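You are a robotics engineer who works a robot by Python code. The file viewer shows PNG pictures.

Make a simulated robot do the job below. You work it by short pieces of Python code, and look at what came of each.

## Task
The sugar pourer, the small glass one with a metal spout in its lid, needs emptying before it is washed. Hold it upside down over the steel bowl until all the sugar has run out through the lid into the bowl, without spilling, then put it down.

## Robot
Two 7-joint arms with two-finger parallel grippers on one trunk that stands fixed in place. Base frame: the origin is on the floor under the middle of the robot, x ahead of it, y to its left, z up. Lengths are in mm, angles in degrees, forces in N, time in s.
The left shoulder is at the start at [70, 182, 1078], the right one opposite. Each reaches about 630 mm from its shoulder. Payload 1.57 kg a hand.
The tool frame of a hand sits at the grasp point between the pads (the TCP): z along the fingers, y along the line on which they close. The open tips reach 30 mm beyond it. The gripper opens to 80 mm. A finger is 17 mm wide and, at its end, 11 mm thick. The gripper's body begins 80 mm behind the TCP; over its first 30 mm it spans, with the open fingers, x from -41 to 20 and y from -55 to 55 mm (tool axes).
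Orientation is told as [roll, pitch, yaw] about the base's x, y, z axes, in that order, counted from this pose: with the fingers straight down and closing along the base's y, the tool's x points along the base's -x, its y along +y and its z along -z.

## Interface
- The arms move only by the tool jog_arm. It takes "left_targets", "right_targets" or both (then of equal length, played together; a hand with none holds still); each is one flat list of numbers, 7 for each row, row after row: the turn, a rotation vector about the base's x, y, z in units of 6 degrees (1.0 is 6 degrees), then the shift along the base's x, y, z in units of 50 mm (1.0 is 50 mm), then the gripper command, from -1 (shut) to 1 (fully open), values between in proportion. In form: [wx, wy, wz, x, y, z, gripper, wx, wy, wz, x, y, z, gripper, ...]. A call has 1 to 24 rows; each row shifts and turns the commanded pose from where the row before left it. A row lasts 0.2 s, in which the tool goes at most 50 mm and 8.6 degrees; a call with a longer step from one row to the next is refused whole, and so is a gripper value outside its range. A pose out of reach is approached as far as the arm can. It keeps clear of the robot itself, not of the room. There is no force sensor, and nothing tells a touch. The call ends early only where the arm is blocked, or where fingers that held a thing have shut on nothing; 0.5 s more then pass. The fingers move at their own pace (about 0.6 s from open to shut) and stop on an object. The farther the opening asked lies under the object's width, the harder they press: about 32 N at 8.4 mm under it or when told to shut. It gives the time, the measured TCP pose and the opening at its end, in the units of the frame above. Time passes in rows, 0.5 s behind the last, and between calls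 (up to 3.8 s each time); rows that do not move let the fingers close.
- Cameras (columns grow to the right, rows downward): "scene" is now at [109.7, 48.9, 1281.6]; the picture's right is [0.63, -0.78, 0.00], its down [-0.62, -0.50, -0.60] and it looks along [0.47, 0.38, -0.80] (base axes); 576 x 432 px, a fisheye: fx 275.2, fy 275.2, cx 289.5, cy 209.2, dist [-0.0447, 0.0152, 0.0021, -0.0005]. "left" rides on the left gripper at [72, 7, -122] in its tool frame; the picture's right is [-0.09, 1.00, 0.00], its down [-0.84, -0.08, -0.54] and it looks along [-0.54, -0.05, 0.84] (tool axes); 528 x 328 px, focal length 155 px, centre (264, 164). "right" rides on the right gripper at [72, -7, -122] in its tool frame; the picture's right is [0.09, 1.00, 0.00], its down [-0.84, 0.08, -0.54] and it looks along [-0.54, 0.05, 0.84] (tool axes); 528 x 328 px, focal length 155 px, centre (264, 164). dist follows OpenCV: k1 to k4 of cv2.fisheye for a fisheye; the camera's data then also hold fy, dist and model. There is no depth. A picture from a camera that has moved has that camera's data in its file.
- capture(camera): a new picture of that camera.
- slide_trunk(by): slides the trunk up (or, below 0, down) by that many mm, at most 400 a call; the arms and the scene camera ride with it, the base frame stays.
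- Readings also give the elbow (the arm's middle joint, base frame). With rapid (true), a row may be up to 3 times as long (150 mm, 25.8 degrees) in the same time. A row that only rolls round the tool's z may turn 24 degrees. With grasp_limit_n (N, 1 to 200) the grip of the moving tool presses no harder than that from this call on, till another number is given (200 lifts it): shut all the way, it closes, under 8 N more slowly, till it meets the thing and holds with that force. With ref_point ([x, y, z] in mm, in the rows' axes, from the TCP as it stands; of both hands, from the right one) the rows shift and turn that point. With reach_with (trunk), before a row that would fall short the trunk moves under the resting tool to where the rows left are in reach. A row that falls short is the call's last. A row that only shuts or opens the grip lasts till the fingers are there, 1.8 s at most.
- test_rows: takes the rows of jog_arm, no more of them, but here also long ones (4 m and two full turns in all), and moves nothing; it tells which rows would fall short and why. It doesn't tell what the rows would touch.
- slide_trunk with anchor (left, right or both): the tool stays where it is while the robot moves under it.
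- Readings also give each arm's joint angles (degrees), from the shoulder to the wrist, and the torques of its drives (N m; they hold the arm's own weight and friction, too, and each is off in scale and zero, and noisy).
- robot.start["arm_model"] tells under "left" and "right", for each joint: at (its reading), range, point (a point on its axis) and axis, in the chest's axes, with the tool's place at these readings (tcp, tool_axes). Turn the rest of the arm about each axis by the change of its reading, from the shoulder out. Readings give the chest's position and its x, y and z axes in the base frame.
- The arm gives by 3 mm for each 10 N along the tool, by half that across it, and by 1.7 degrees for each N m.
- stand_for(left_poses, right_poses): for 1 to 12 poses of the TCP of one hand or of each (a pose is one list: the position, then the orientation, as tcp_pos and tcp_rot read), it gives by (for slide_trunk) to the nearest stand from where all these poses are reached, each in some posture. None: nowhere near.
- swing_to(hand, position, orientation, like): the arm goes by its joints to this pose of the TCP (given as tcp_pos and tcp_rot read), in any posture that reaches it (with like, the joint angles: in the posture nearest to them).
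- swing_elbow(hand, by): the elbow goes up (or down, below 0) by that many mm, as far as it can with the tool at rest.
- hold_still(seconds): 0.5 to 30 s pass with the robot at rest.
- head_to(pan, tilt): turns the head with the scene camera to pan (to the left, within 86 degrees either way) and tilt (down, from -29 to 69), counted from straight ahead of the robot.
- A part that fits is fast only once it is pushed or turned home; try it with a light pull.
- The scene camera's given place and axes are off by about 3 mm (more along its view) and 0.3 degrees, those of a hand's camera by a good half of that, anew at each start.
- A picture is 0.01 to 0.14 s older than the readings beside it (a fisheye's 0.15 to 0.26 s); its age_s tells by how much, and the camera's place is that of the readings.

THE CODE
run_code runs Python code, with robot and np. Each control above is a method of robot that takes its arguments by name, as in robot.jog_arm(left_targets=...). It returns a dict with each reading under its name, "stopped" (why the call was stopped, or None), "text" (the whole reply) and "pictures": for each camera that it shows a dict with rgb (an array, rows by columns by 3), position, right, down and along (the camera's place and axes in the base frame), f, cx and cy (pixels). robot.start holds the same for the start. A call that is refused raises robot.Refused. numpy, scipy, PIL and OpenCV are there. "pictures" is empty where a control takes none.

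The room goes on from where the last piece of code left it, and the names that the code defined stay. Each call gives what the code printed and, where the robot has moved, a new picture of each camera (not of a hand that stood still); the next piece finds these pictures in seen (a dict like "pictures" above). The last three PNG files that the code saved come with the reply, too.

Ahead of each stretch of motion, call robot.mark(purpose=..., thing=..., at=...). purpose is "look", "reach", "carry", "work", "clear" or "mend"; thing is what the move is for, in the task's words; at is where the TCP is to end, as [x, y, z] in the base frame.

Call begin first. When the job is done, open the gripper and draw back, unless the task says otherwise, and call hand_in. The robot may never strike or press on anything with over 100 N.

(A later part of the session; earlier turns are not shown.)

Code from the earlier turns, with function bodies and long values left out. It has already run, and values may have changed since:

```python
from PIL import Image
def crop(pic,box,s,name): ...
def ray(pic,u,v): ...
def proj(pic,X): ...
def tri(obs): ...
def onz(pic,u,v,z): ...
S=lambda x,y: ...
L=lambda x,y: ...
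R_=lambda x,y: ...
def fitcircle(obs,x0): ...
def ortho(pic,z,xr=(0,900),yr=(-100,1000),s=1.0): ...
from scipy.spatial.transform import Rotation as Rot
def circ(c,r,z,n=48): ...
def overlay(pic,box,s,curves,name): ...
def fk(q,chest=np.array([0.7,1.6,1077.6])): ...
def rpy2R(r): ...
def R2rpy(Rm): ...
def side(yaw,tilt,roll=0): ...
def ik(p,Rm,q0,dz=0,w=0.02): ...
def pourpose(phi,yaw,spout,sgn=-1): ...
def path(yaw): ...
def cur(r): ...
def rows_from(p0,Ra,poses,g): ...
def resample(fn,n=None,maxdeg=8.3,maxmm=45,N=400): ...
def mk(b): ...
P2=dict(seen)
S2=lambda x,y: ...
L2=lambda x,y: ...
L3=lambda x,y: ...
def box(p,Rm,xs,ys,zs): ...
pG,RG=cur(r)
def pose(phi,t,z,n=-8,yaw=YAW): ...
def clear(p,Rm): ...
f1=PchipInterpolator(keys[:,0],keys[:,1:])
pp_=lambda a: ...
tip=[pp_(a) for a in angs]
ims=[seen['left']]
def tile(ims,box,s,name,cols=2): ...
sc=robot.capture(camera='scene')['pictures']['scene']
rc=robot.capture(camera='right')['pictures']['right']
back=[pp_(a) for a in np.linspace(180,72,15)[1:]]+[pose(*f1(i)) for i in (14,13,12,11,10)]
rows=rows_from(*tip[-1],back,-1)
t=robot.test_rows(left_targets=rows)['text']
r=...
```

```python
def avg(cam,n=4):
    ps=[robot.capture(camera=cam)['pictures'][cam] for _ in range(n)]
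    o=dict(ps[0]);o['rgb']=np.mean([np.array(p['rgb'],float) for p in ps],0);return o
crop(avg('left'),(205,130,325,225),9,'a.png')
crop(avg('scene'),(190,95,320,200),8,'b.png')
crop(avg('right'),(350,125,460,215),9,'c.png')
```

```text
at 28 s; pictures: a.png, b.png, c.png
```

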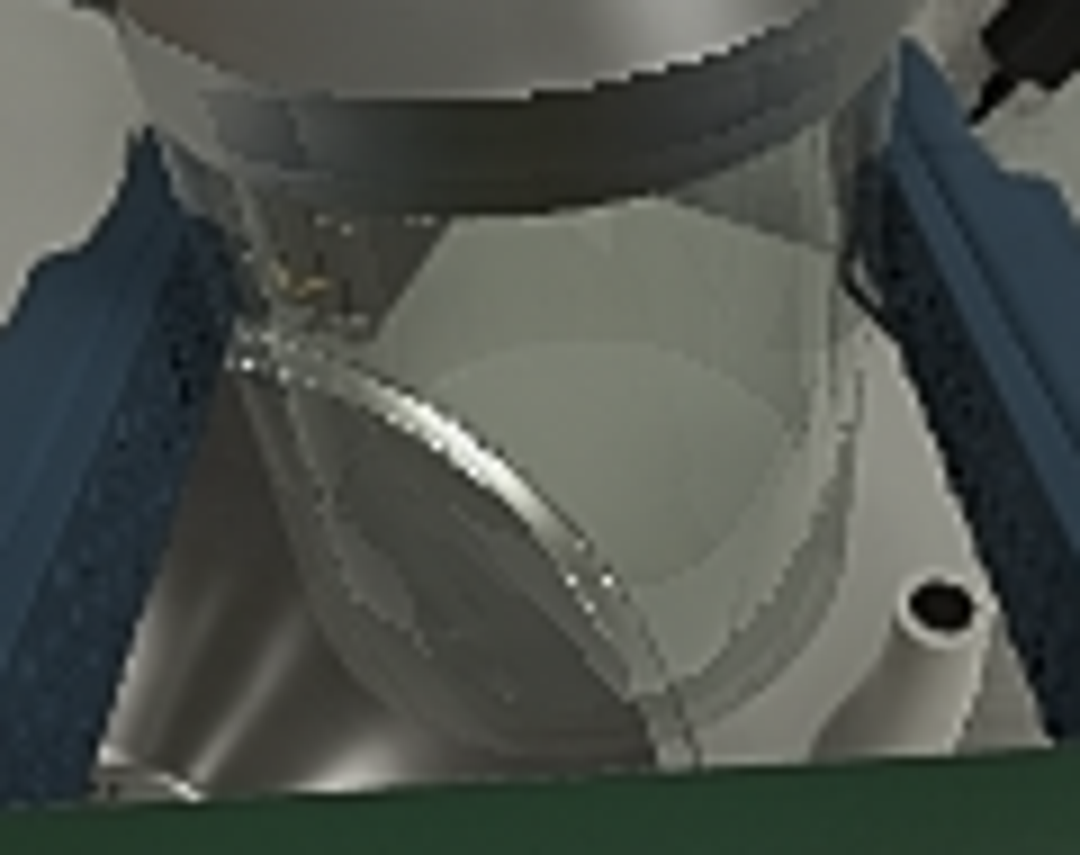

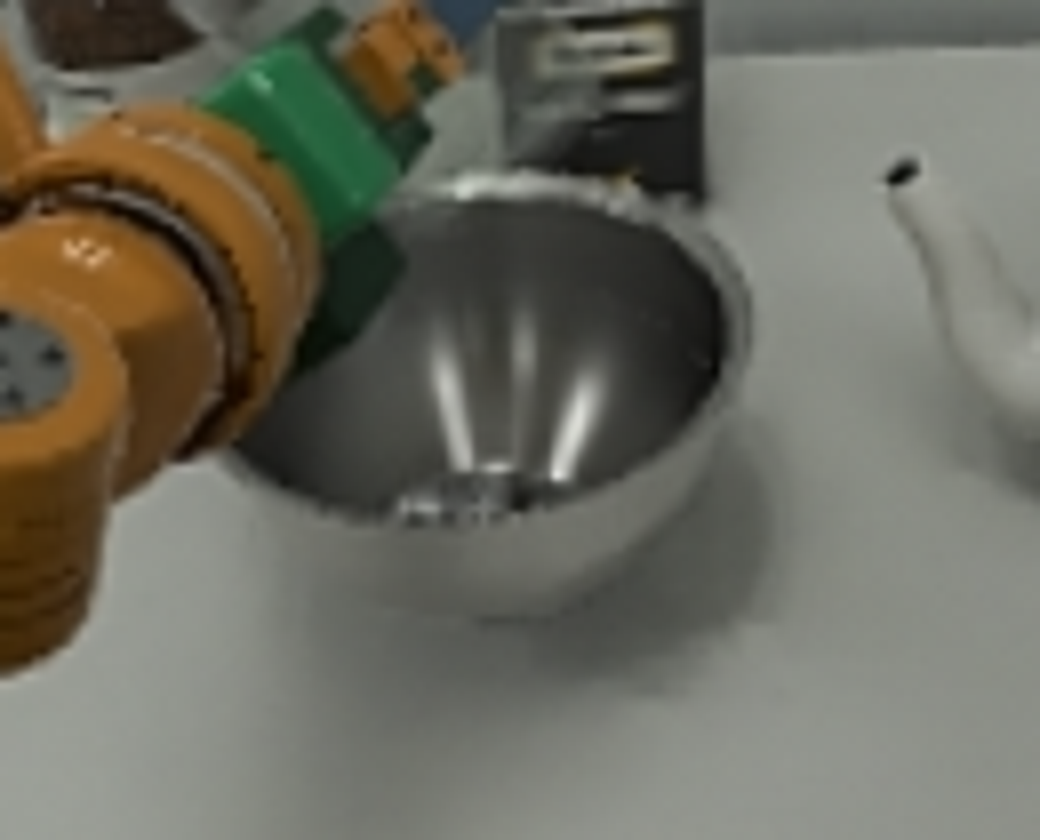

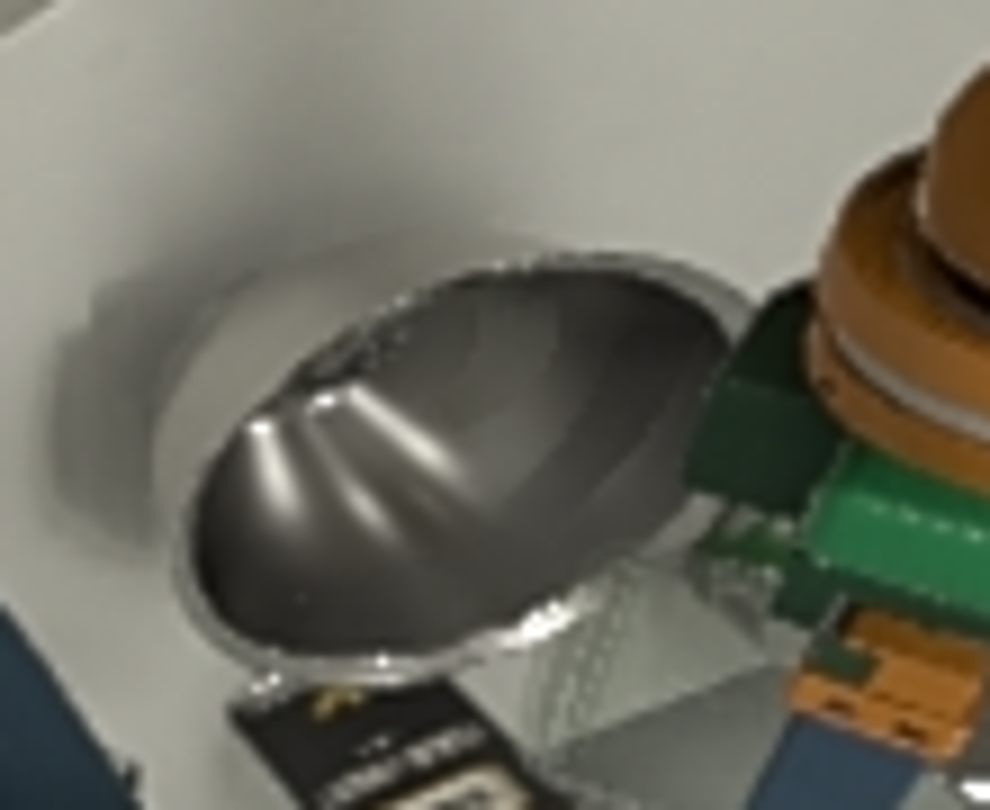

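```python
down=[pose(*f1(i)) for i in (9,8,7,6,5,4,3,2,1.3,0.7)]+[(pG+[0,0,1.5],RG),(pG+[0,0,-0.7],RG)]
rows=rows_from(*back[-1],down,-1)
t=robot.test_rows(left_targets=rows)['text'];print(t)
if 'every row' in t:
    robot.mark(purpose="carry",thing="sugar pourer",at=[float(v) for v in pG])
    r=robot.jog_arm(left_targets=rows);print(r['text'])
    p,Rm=cur(r);print(p-pG,np.degrees(Rot.from_matrix(Rm@RG.T).as_rotvec()))
```

```text
every row is in reach
time_s: 31.1
left_tcp_pos: [354.6, 594.1, 778.7]
left_tcp_rot: [0.7, 79.9, -137.3]
left_finger_gap: 67.2
left_joint angles: [32.8, 93.1, -84.3, 84.5, -39.4, -46.9, -24.1]
left_joint torques: [2.74, 5.25, 2.96, -1.11, -0.42, -1.09, 0.04]
left_elbow: [76.2, 400.2, 969.8]
right_tcp_pos: [275.2, 45.0, 1017.7]
right_tcp_rot: [0.0, 0.1, -0.1]
right_finger_gap: 80.0
right_joint angles: [133.8, -8.6, -77.3, 56.2, -53.5, 115.3, -101.6]
right_joint torques: [4.3, 2.13, 1.65, -1.16, 0.02, 0.02, -0.04]
right_elbow: [219.4, -131.2, 1127.3]
left joints allow a turn about the tool's z of: [150.0, -190.0]
trunk travel left (down, up): [-616.0, 324.0]
chest position: [1.7, 2.5, 978.8]
chest axes: [[1.0, 0.0, -0.002], [0.0, 1.0, -0.0031], [0.002, 0.0031, 1.0]]
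head pan, tilt: [39.2, 52.8]
[ 0.6  0.  -1.7] [ 0.11966454 -0.02547861  0.19374003]
at 31 s; pictures: scene, left
```

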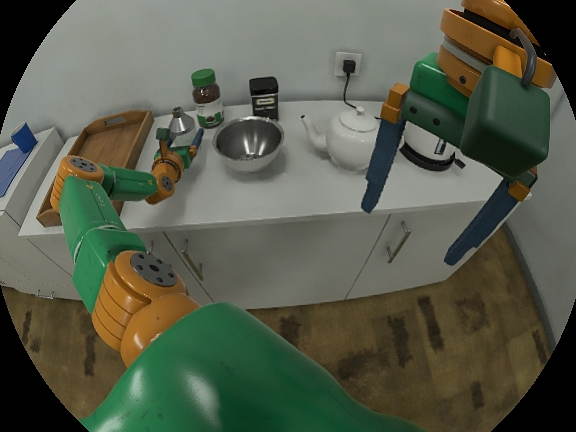

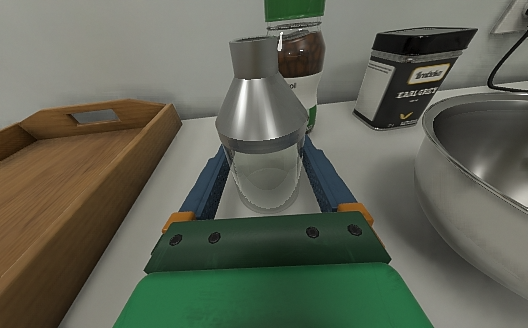

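```python
zg=RG[:,2]
out=[(pG,RG),(pG-12*zg,RG),(pG-38*zg,RG),(pG-68*zg+[0,0,4],RG),(pG-94*zg+[0,0,20],RG),(pG-108*zg+[0,0,45],RG),(pG-112*zg+[0,0,65],RG)]
rows=rows_from(pG,RG,out,1)
t=robot.test_rows(left_targets=rows)['text'];print(t)
if 'every row' in t:
    robot.mark(purpose="clear",thing="sugar pourer",at=[float(v) for v in out[-1][0]])
    r=robot.jog_arm(left_targets=rows);print(r['text'])
    lc=avg('left');sc=avg('scene')
    crop(lc,(190,60,528,290),3,'a.png')
    tile([P2['scene'],sc],(130,60,410,220),4,'b.png',cols=1)
```

```text
every row is in reach
time_s: 33.2
left_tcp_pos: [272.9, 521.0, 864.1]
left_tcp_rot: [0.7, 79.7, -137.4]
left_finger_gap: 80.2
left_joint angles: [32.1, 127.0, -89.7, 130.5, -36.9, -60.0, -27.6]
left_joint torques: [1.07, 3.82, 1.97, -0.59, -0.45, -0.77, 0.0]
left_elbow: [10.2, 371.6, 1072.2]
right_tcp_pos: [274.9, 44.9, 1017.4]
right_tcp_rot: [-0.1, 0.1, -0.1]
right_finger_gap: 80.0
right_joint angles: [133.8, -9.0, -77.4, 55.4, -53.7, 115.5, -102.0]
right_joint torques: [4.52, 2.84, 1.71, -0.74, -0.01, -0.03, -0.02]
right_elbow: [220.4, -125.2, 1129.5]
left joints allow a turn about the tool's z of: [200.0, -290.0]
trunk travel left (down, up): [-616.0, 324.0]
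chest position: [0.9, 2.8, 976.9]
chest axes: [[1.0, 0.0, -0.0011], [0.0, 1.0, -0.0022], [0.0011, 0.0022, 1.0]]
head pan, tilt: [39.2, 52.8]
at 33 s; pictures: scene, left, a.png, b.png
```

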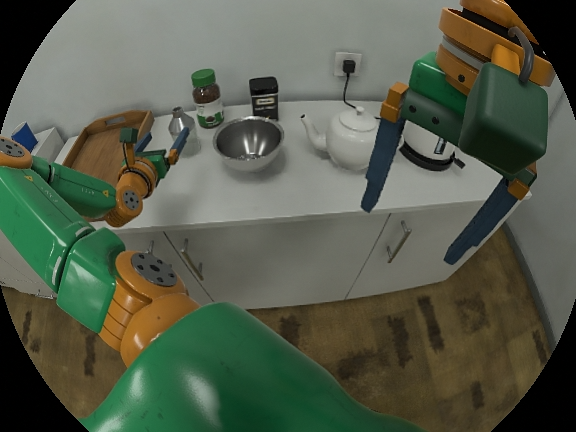

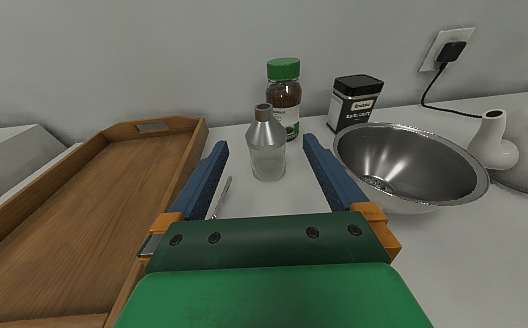

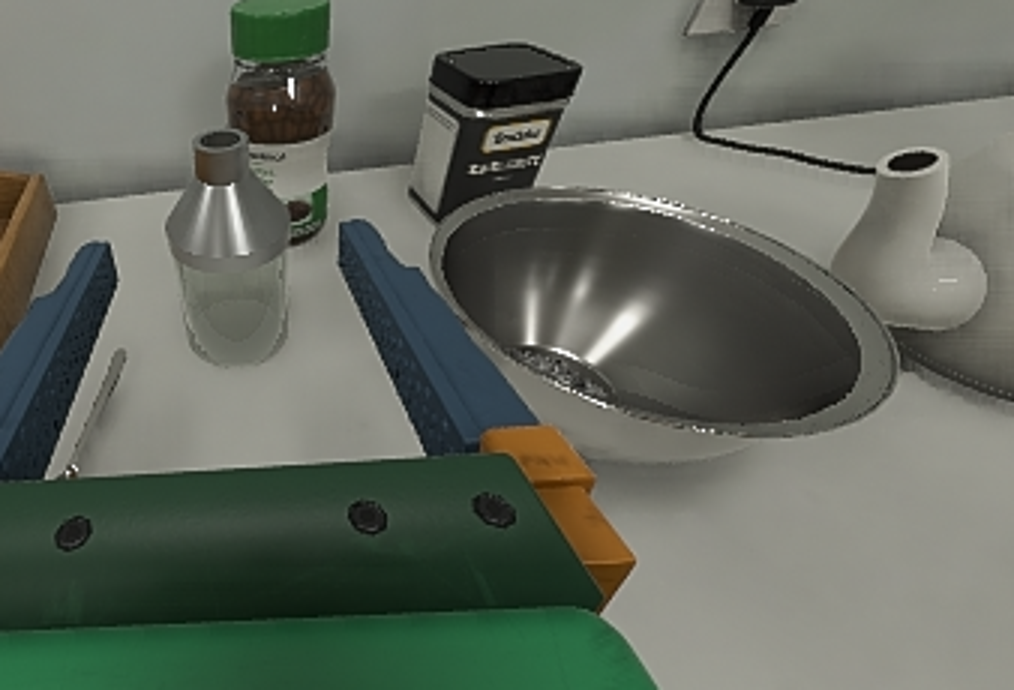

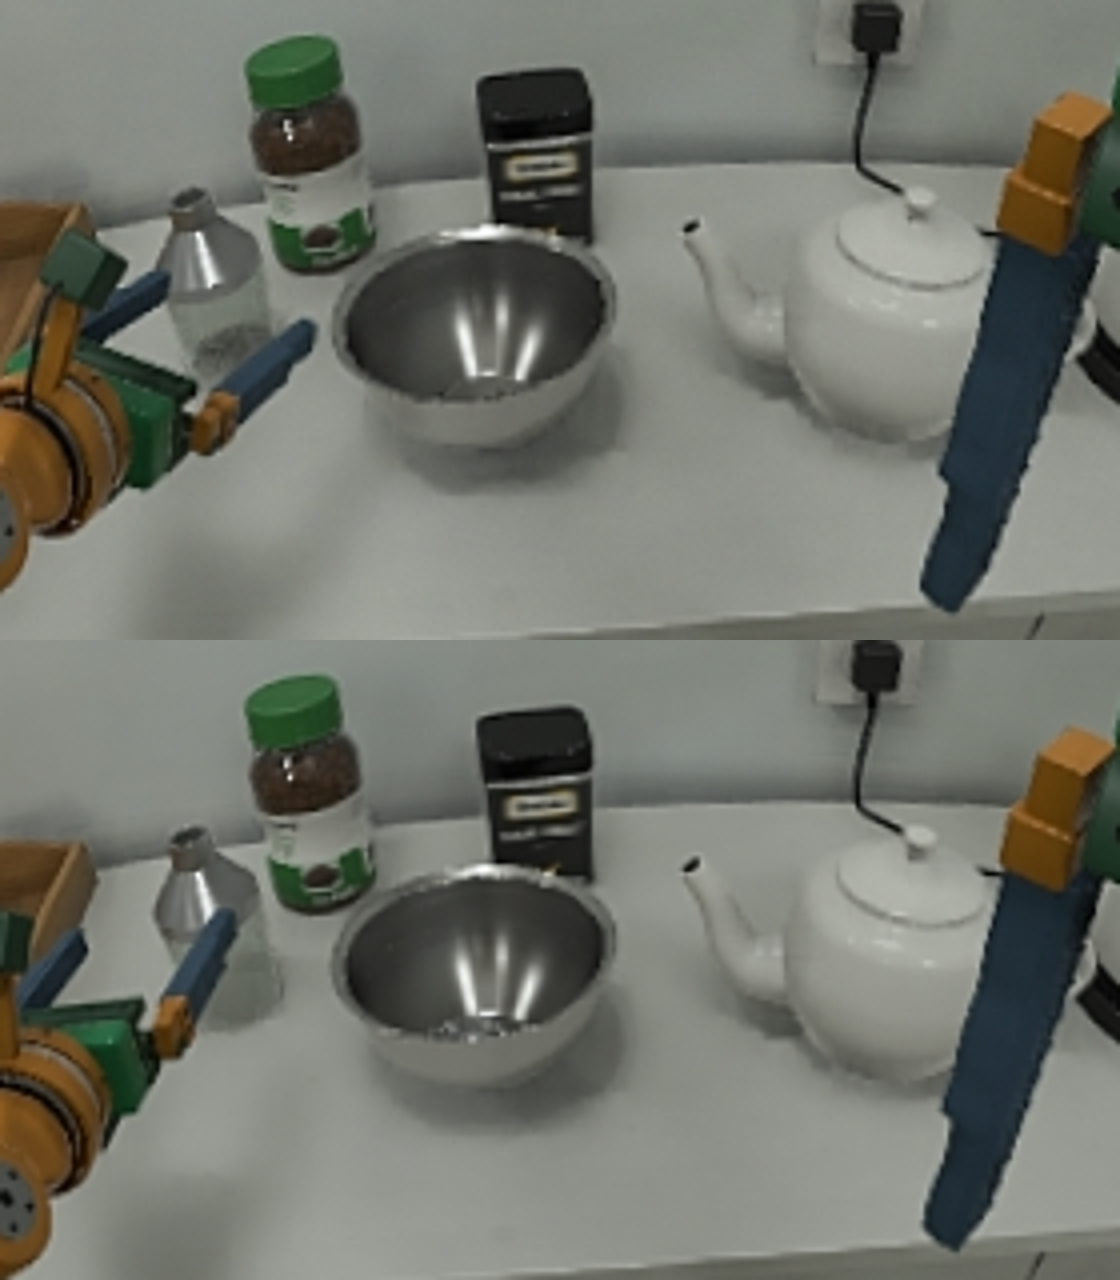

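Request:
hand_in()

```text
Handed in.
```

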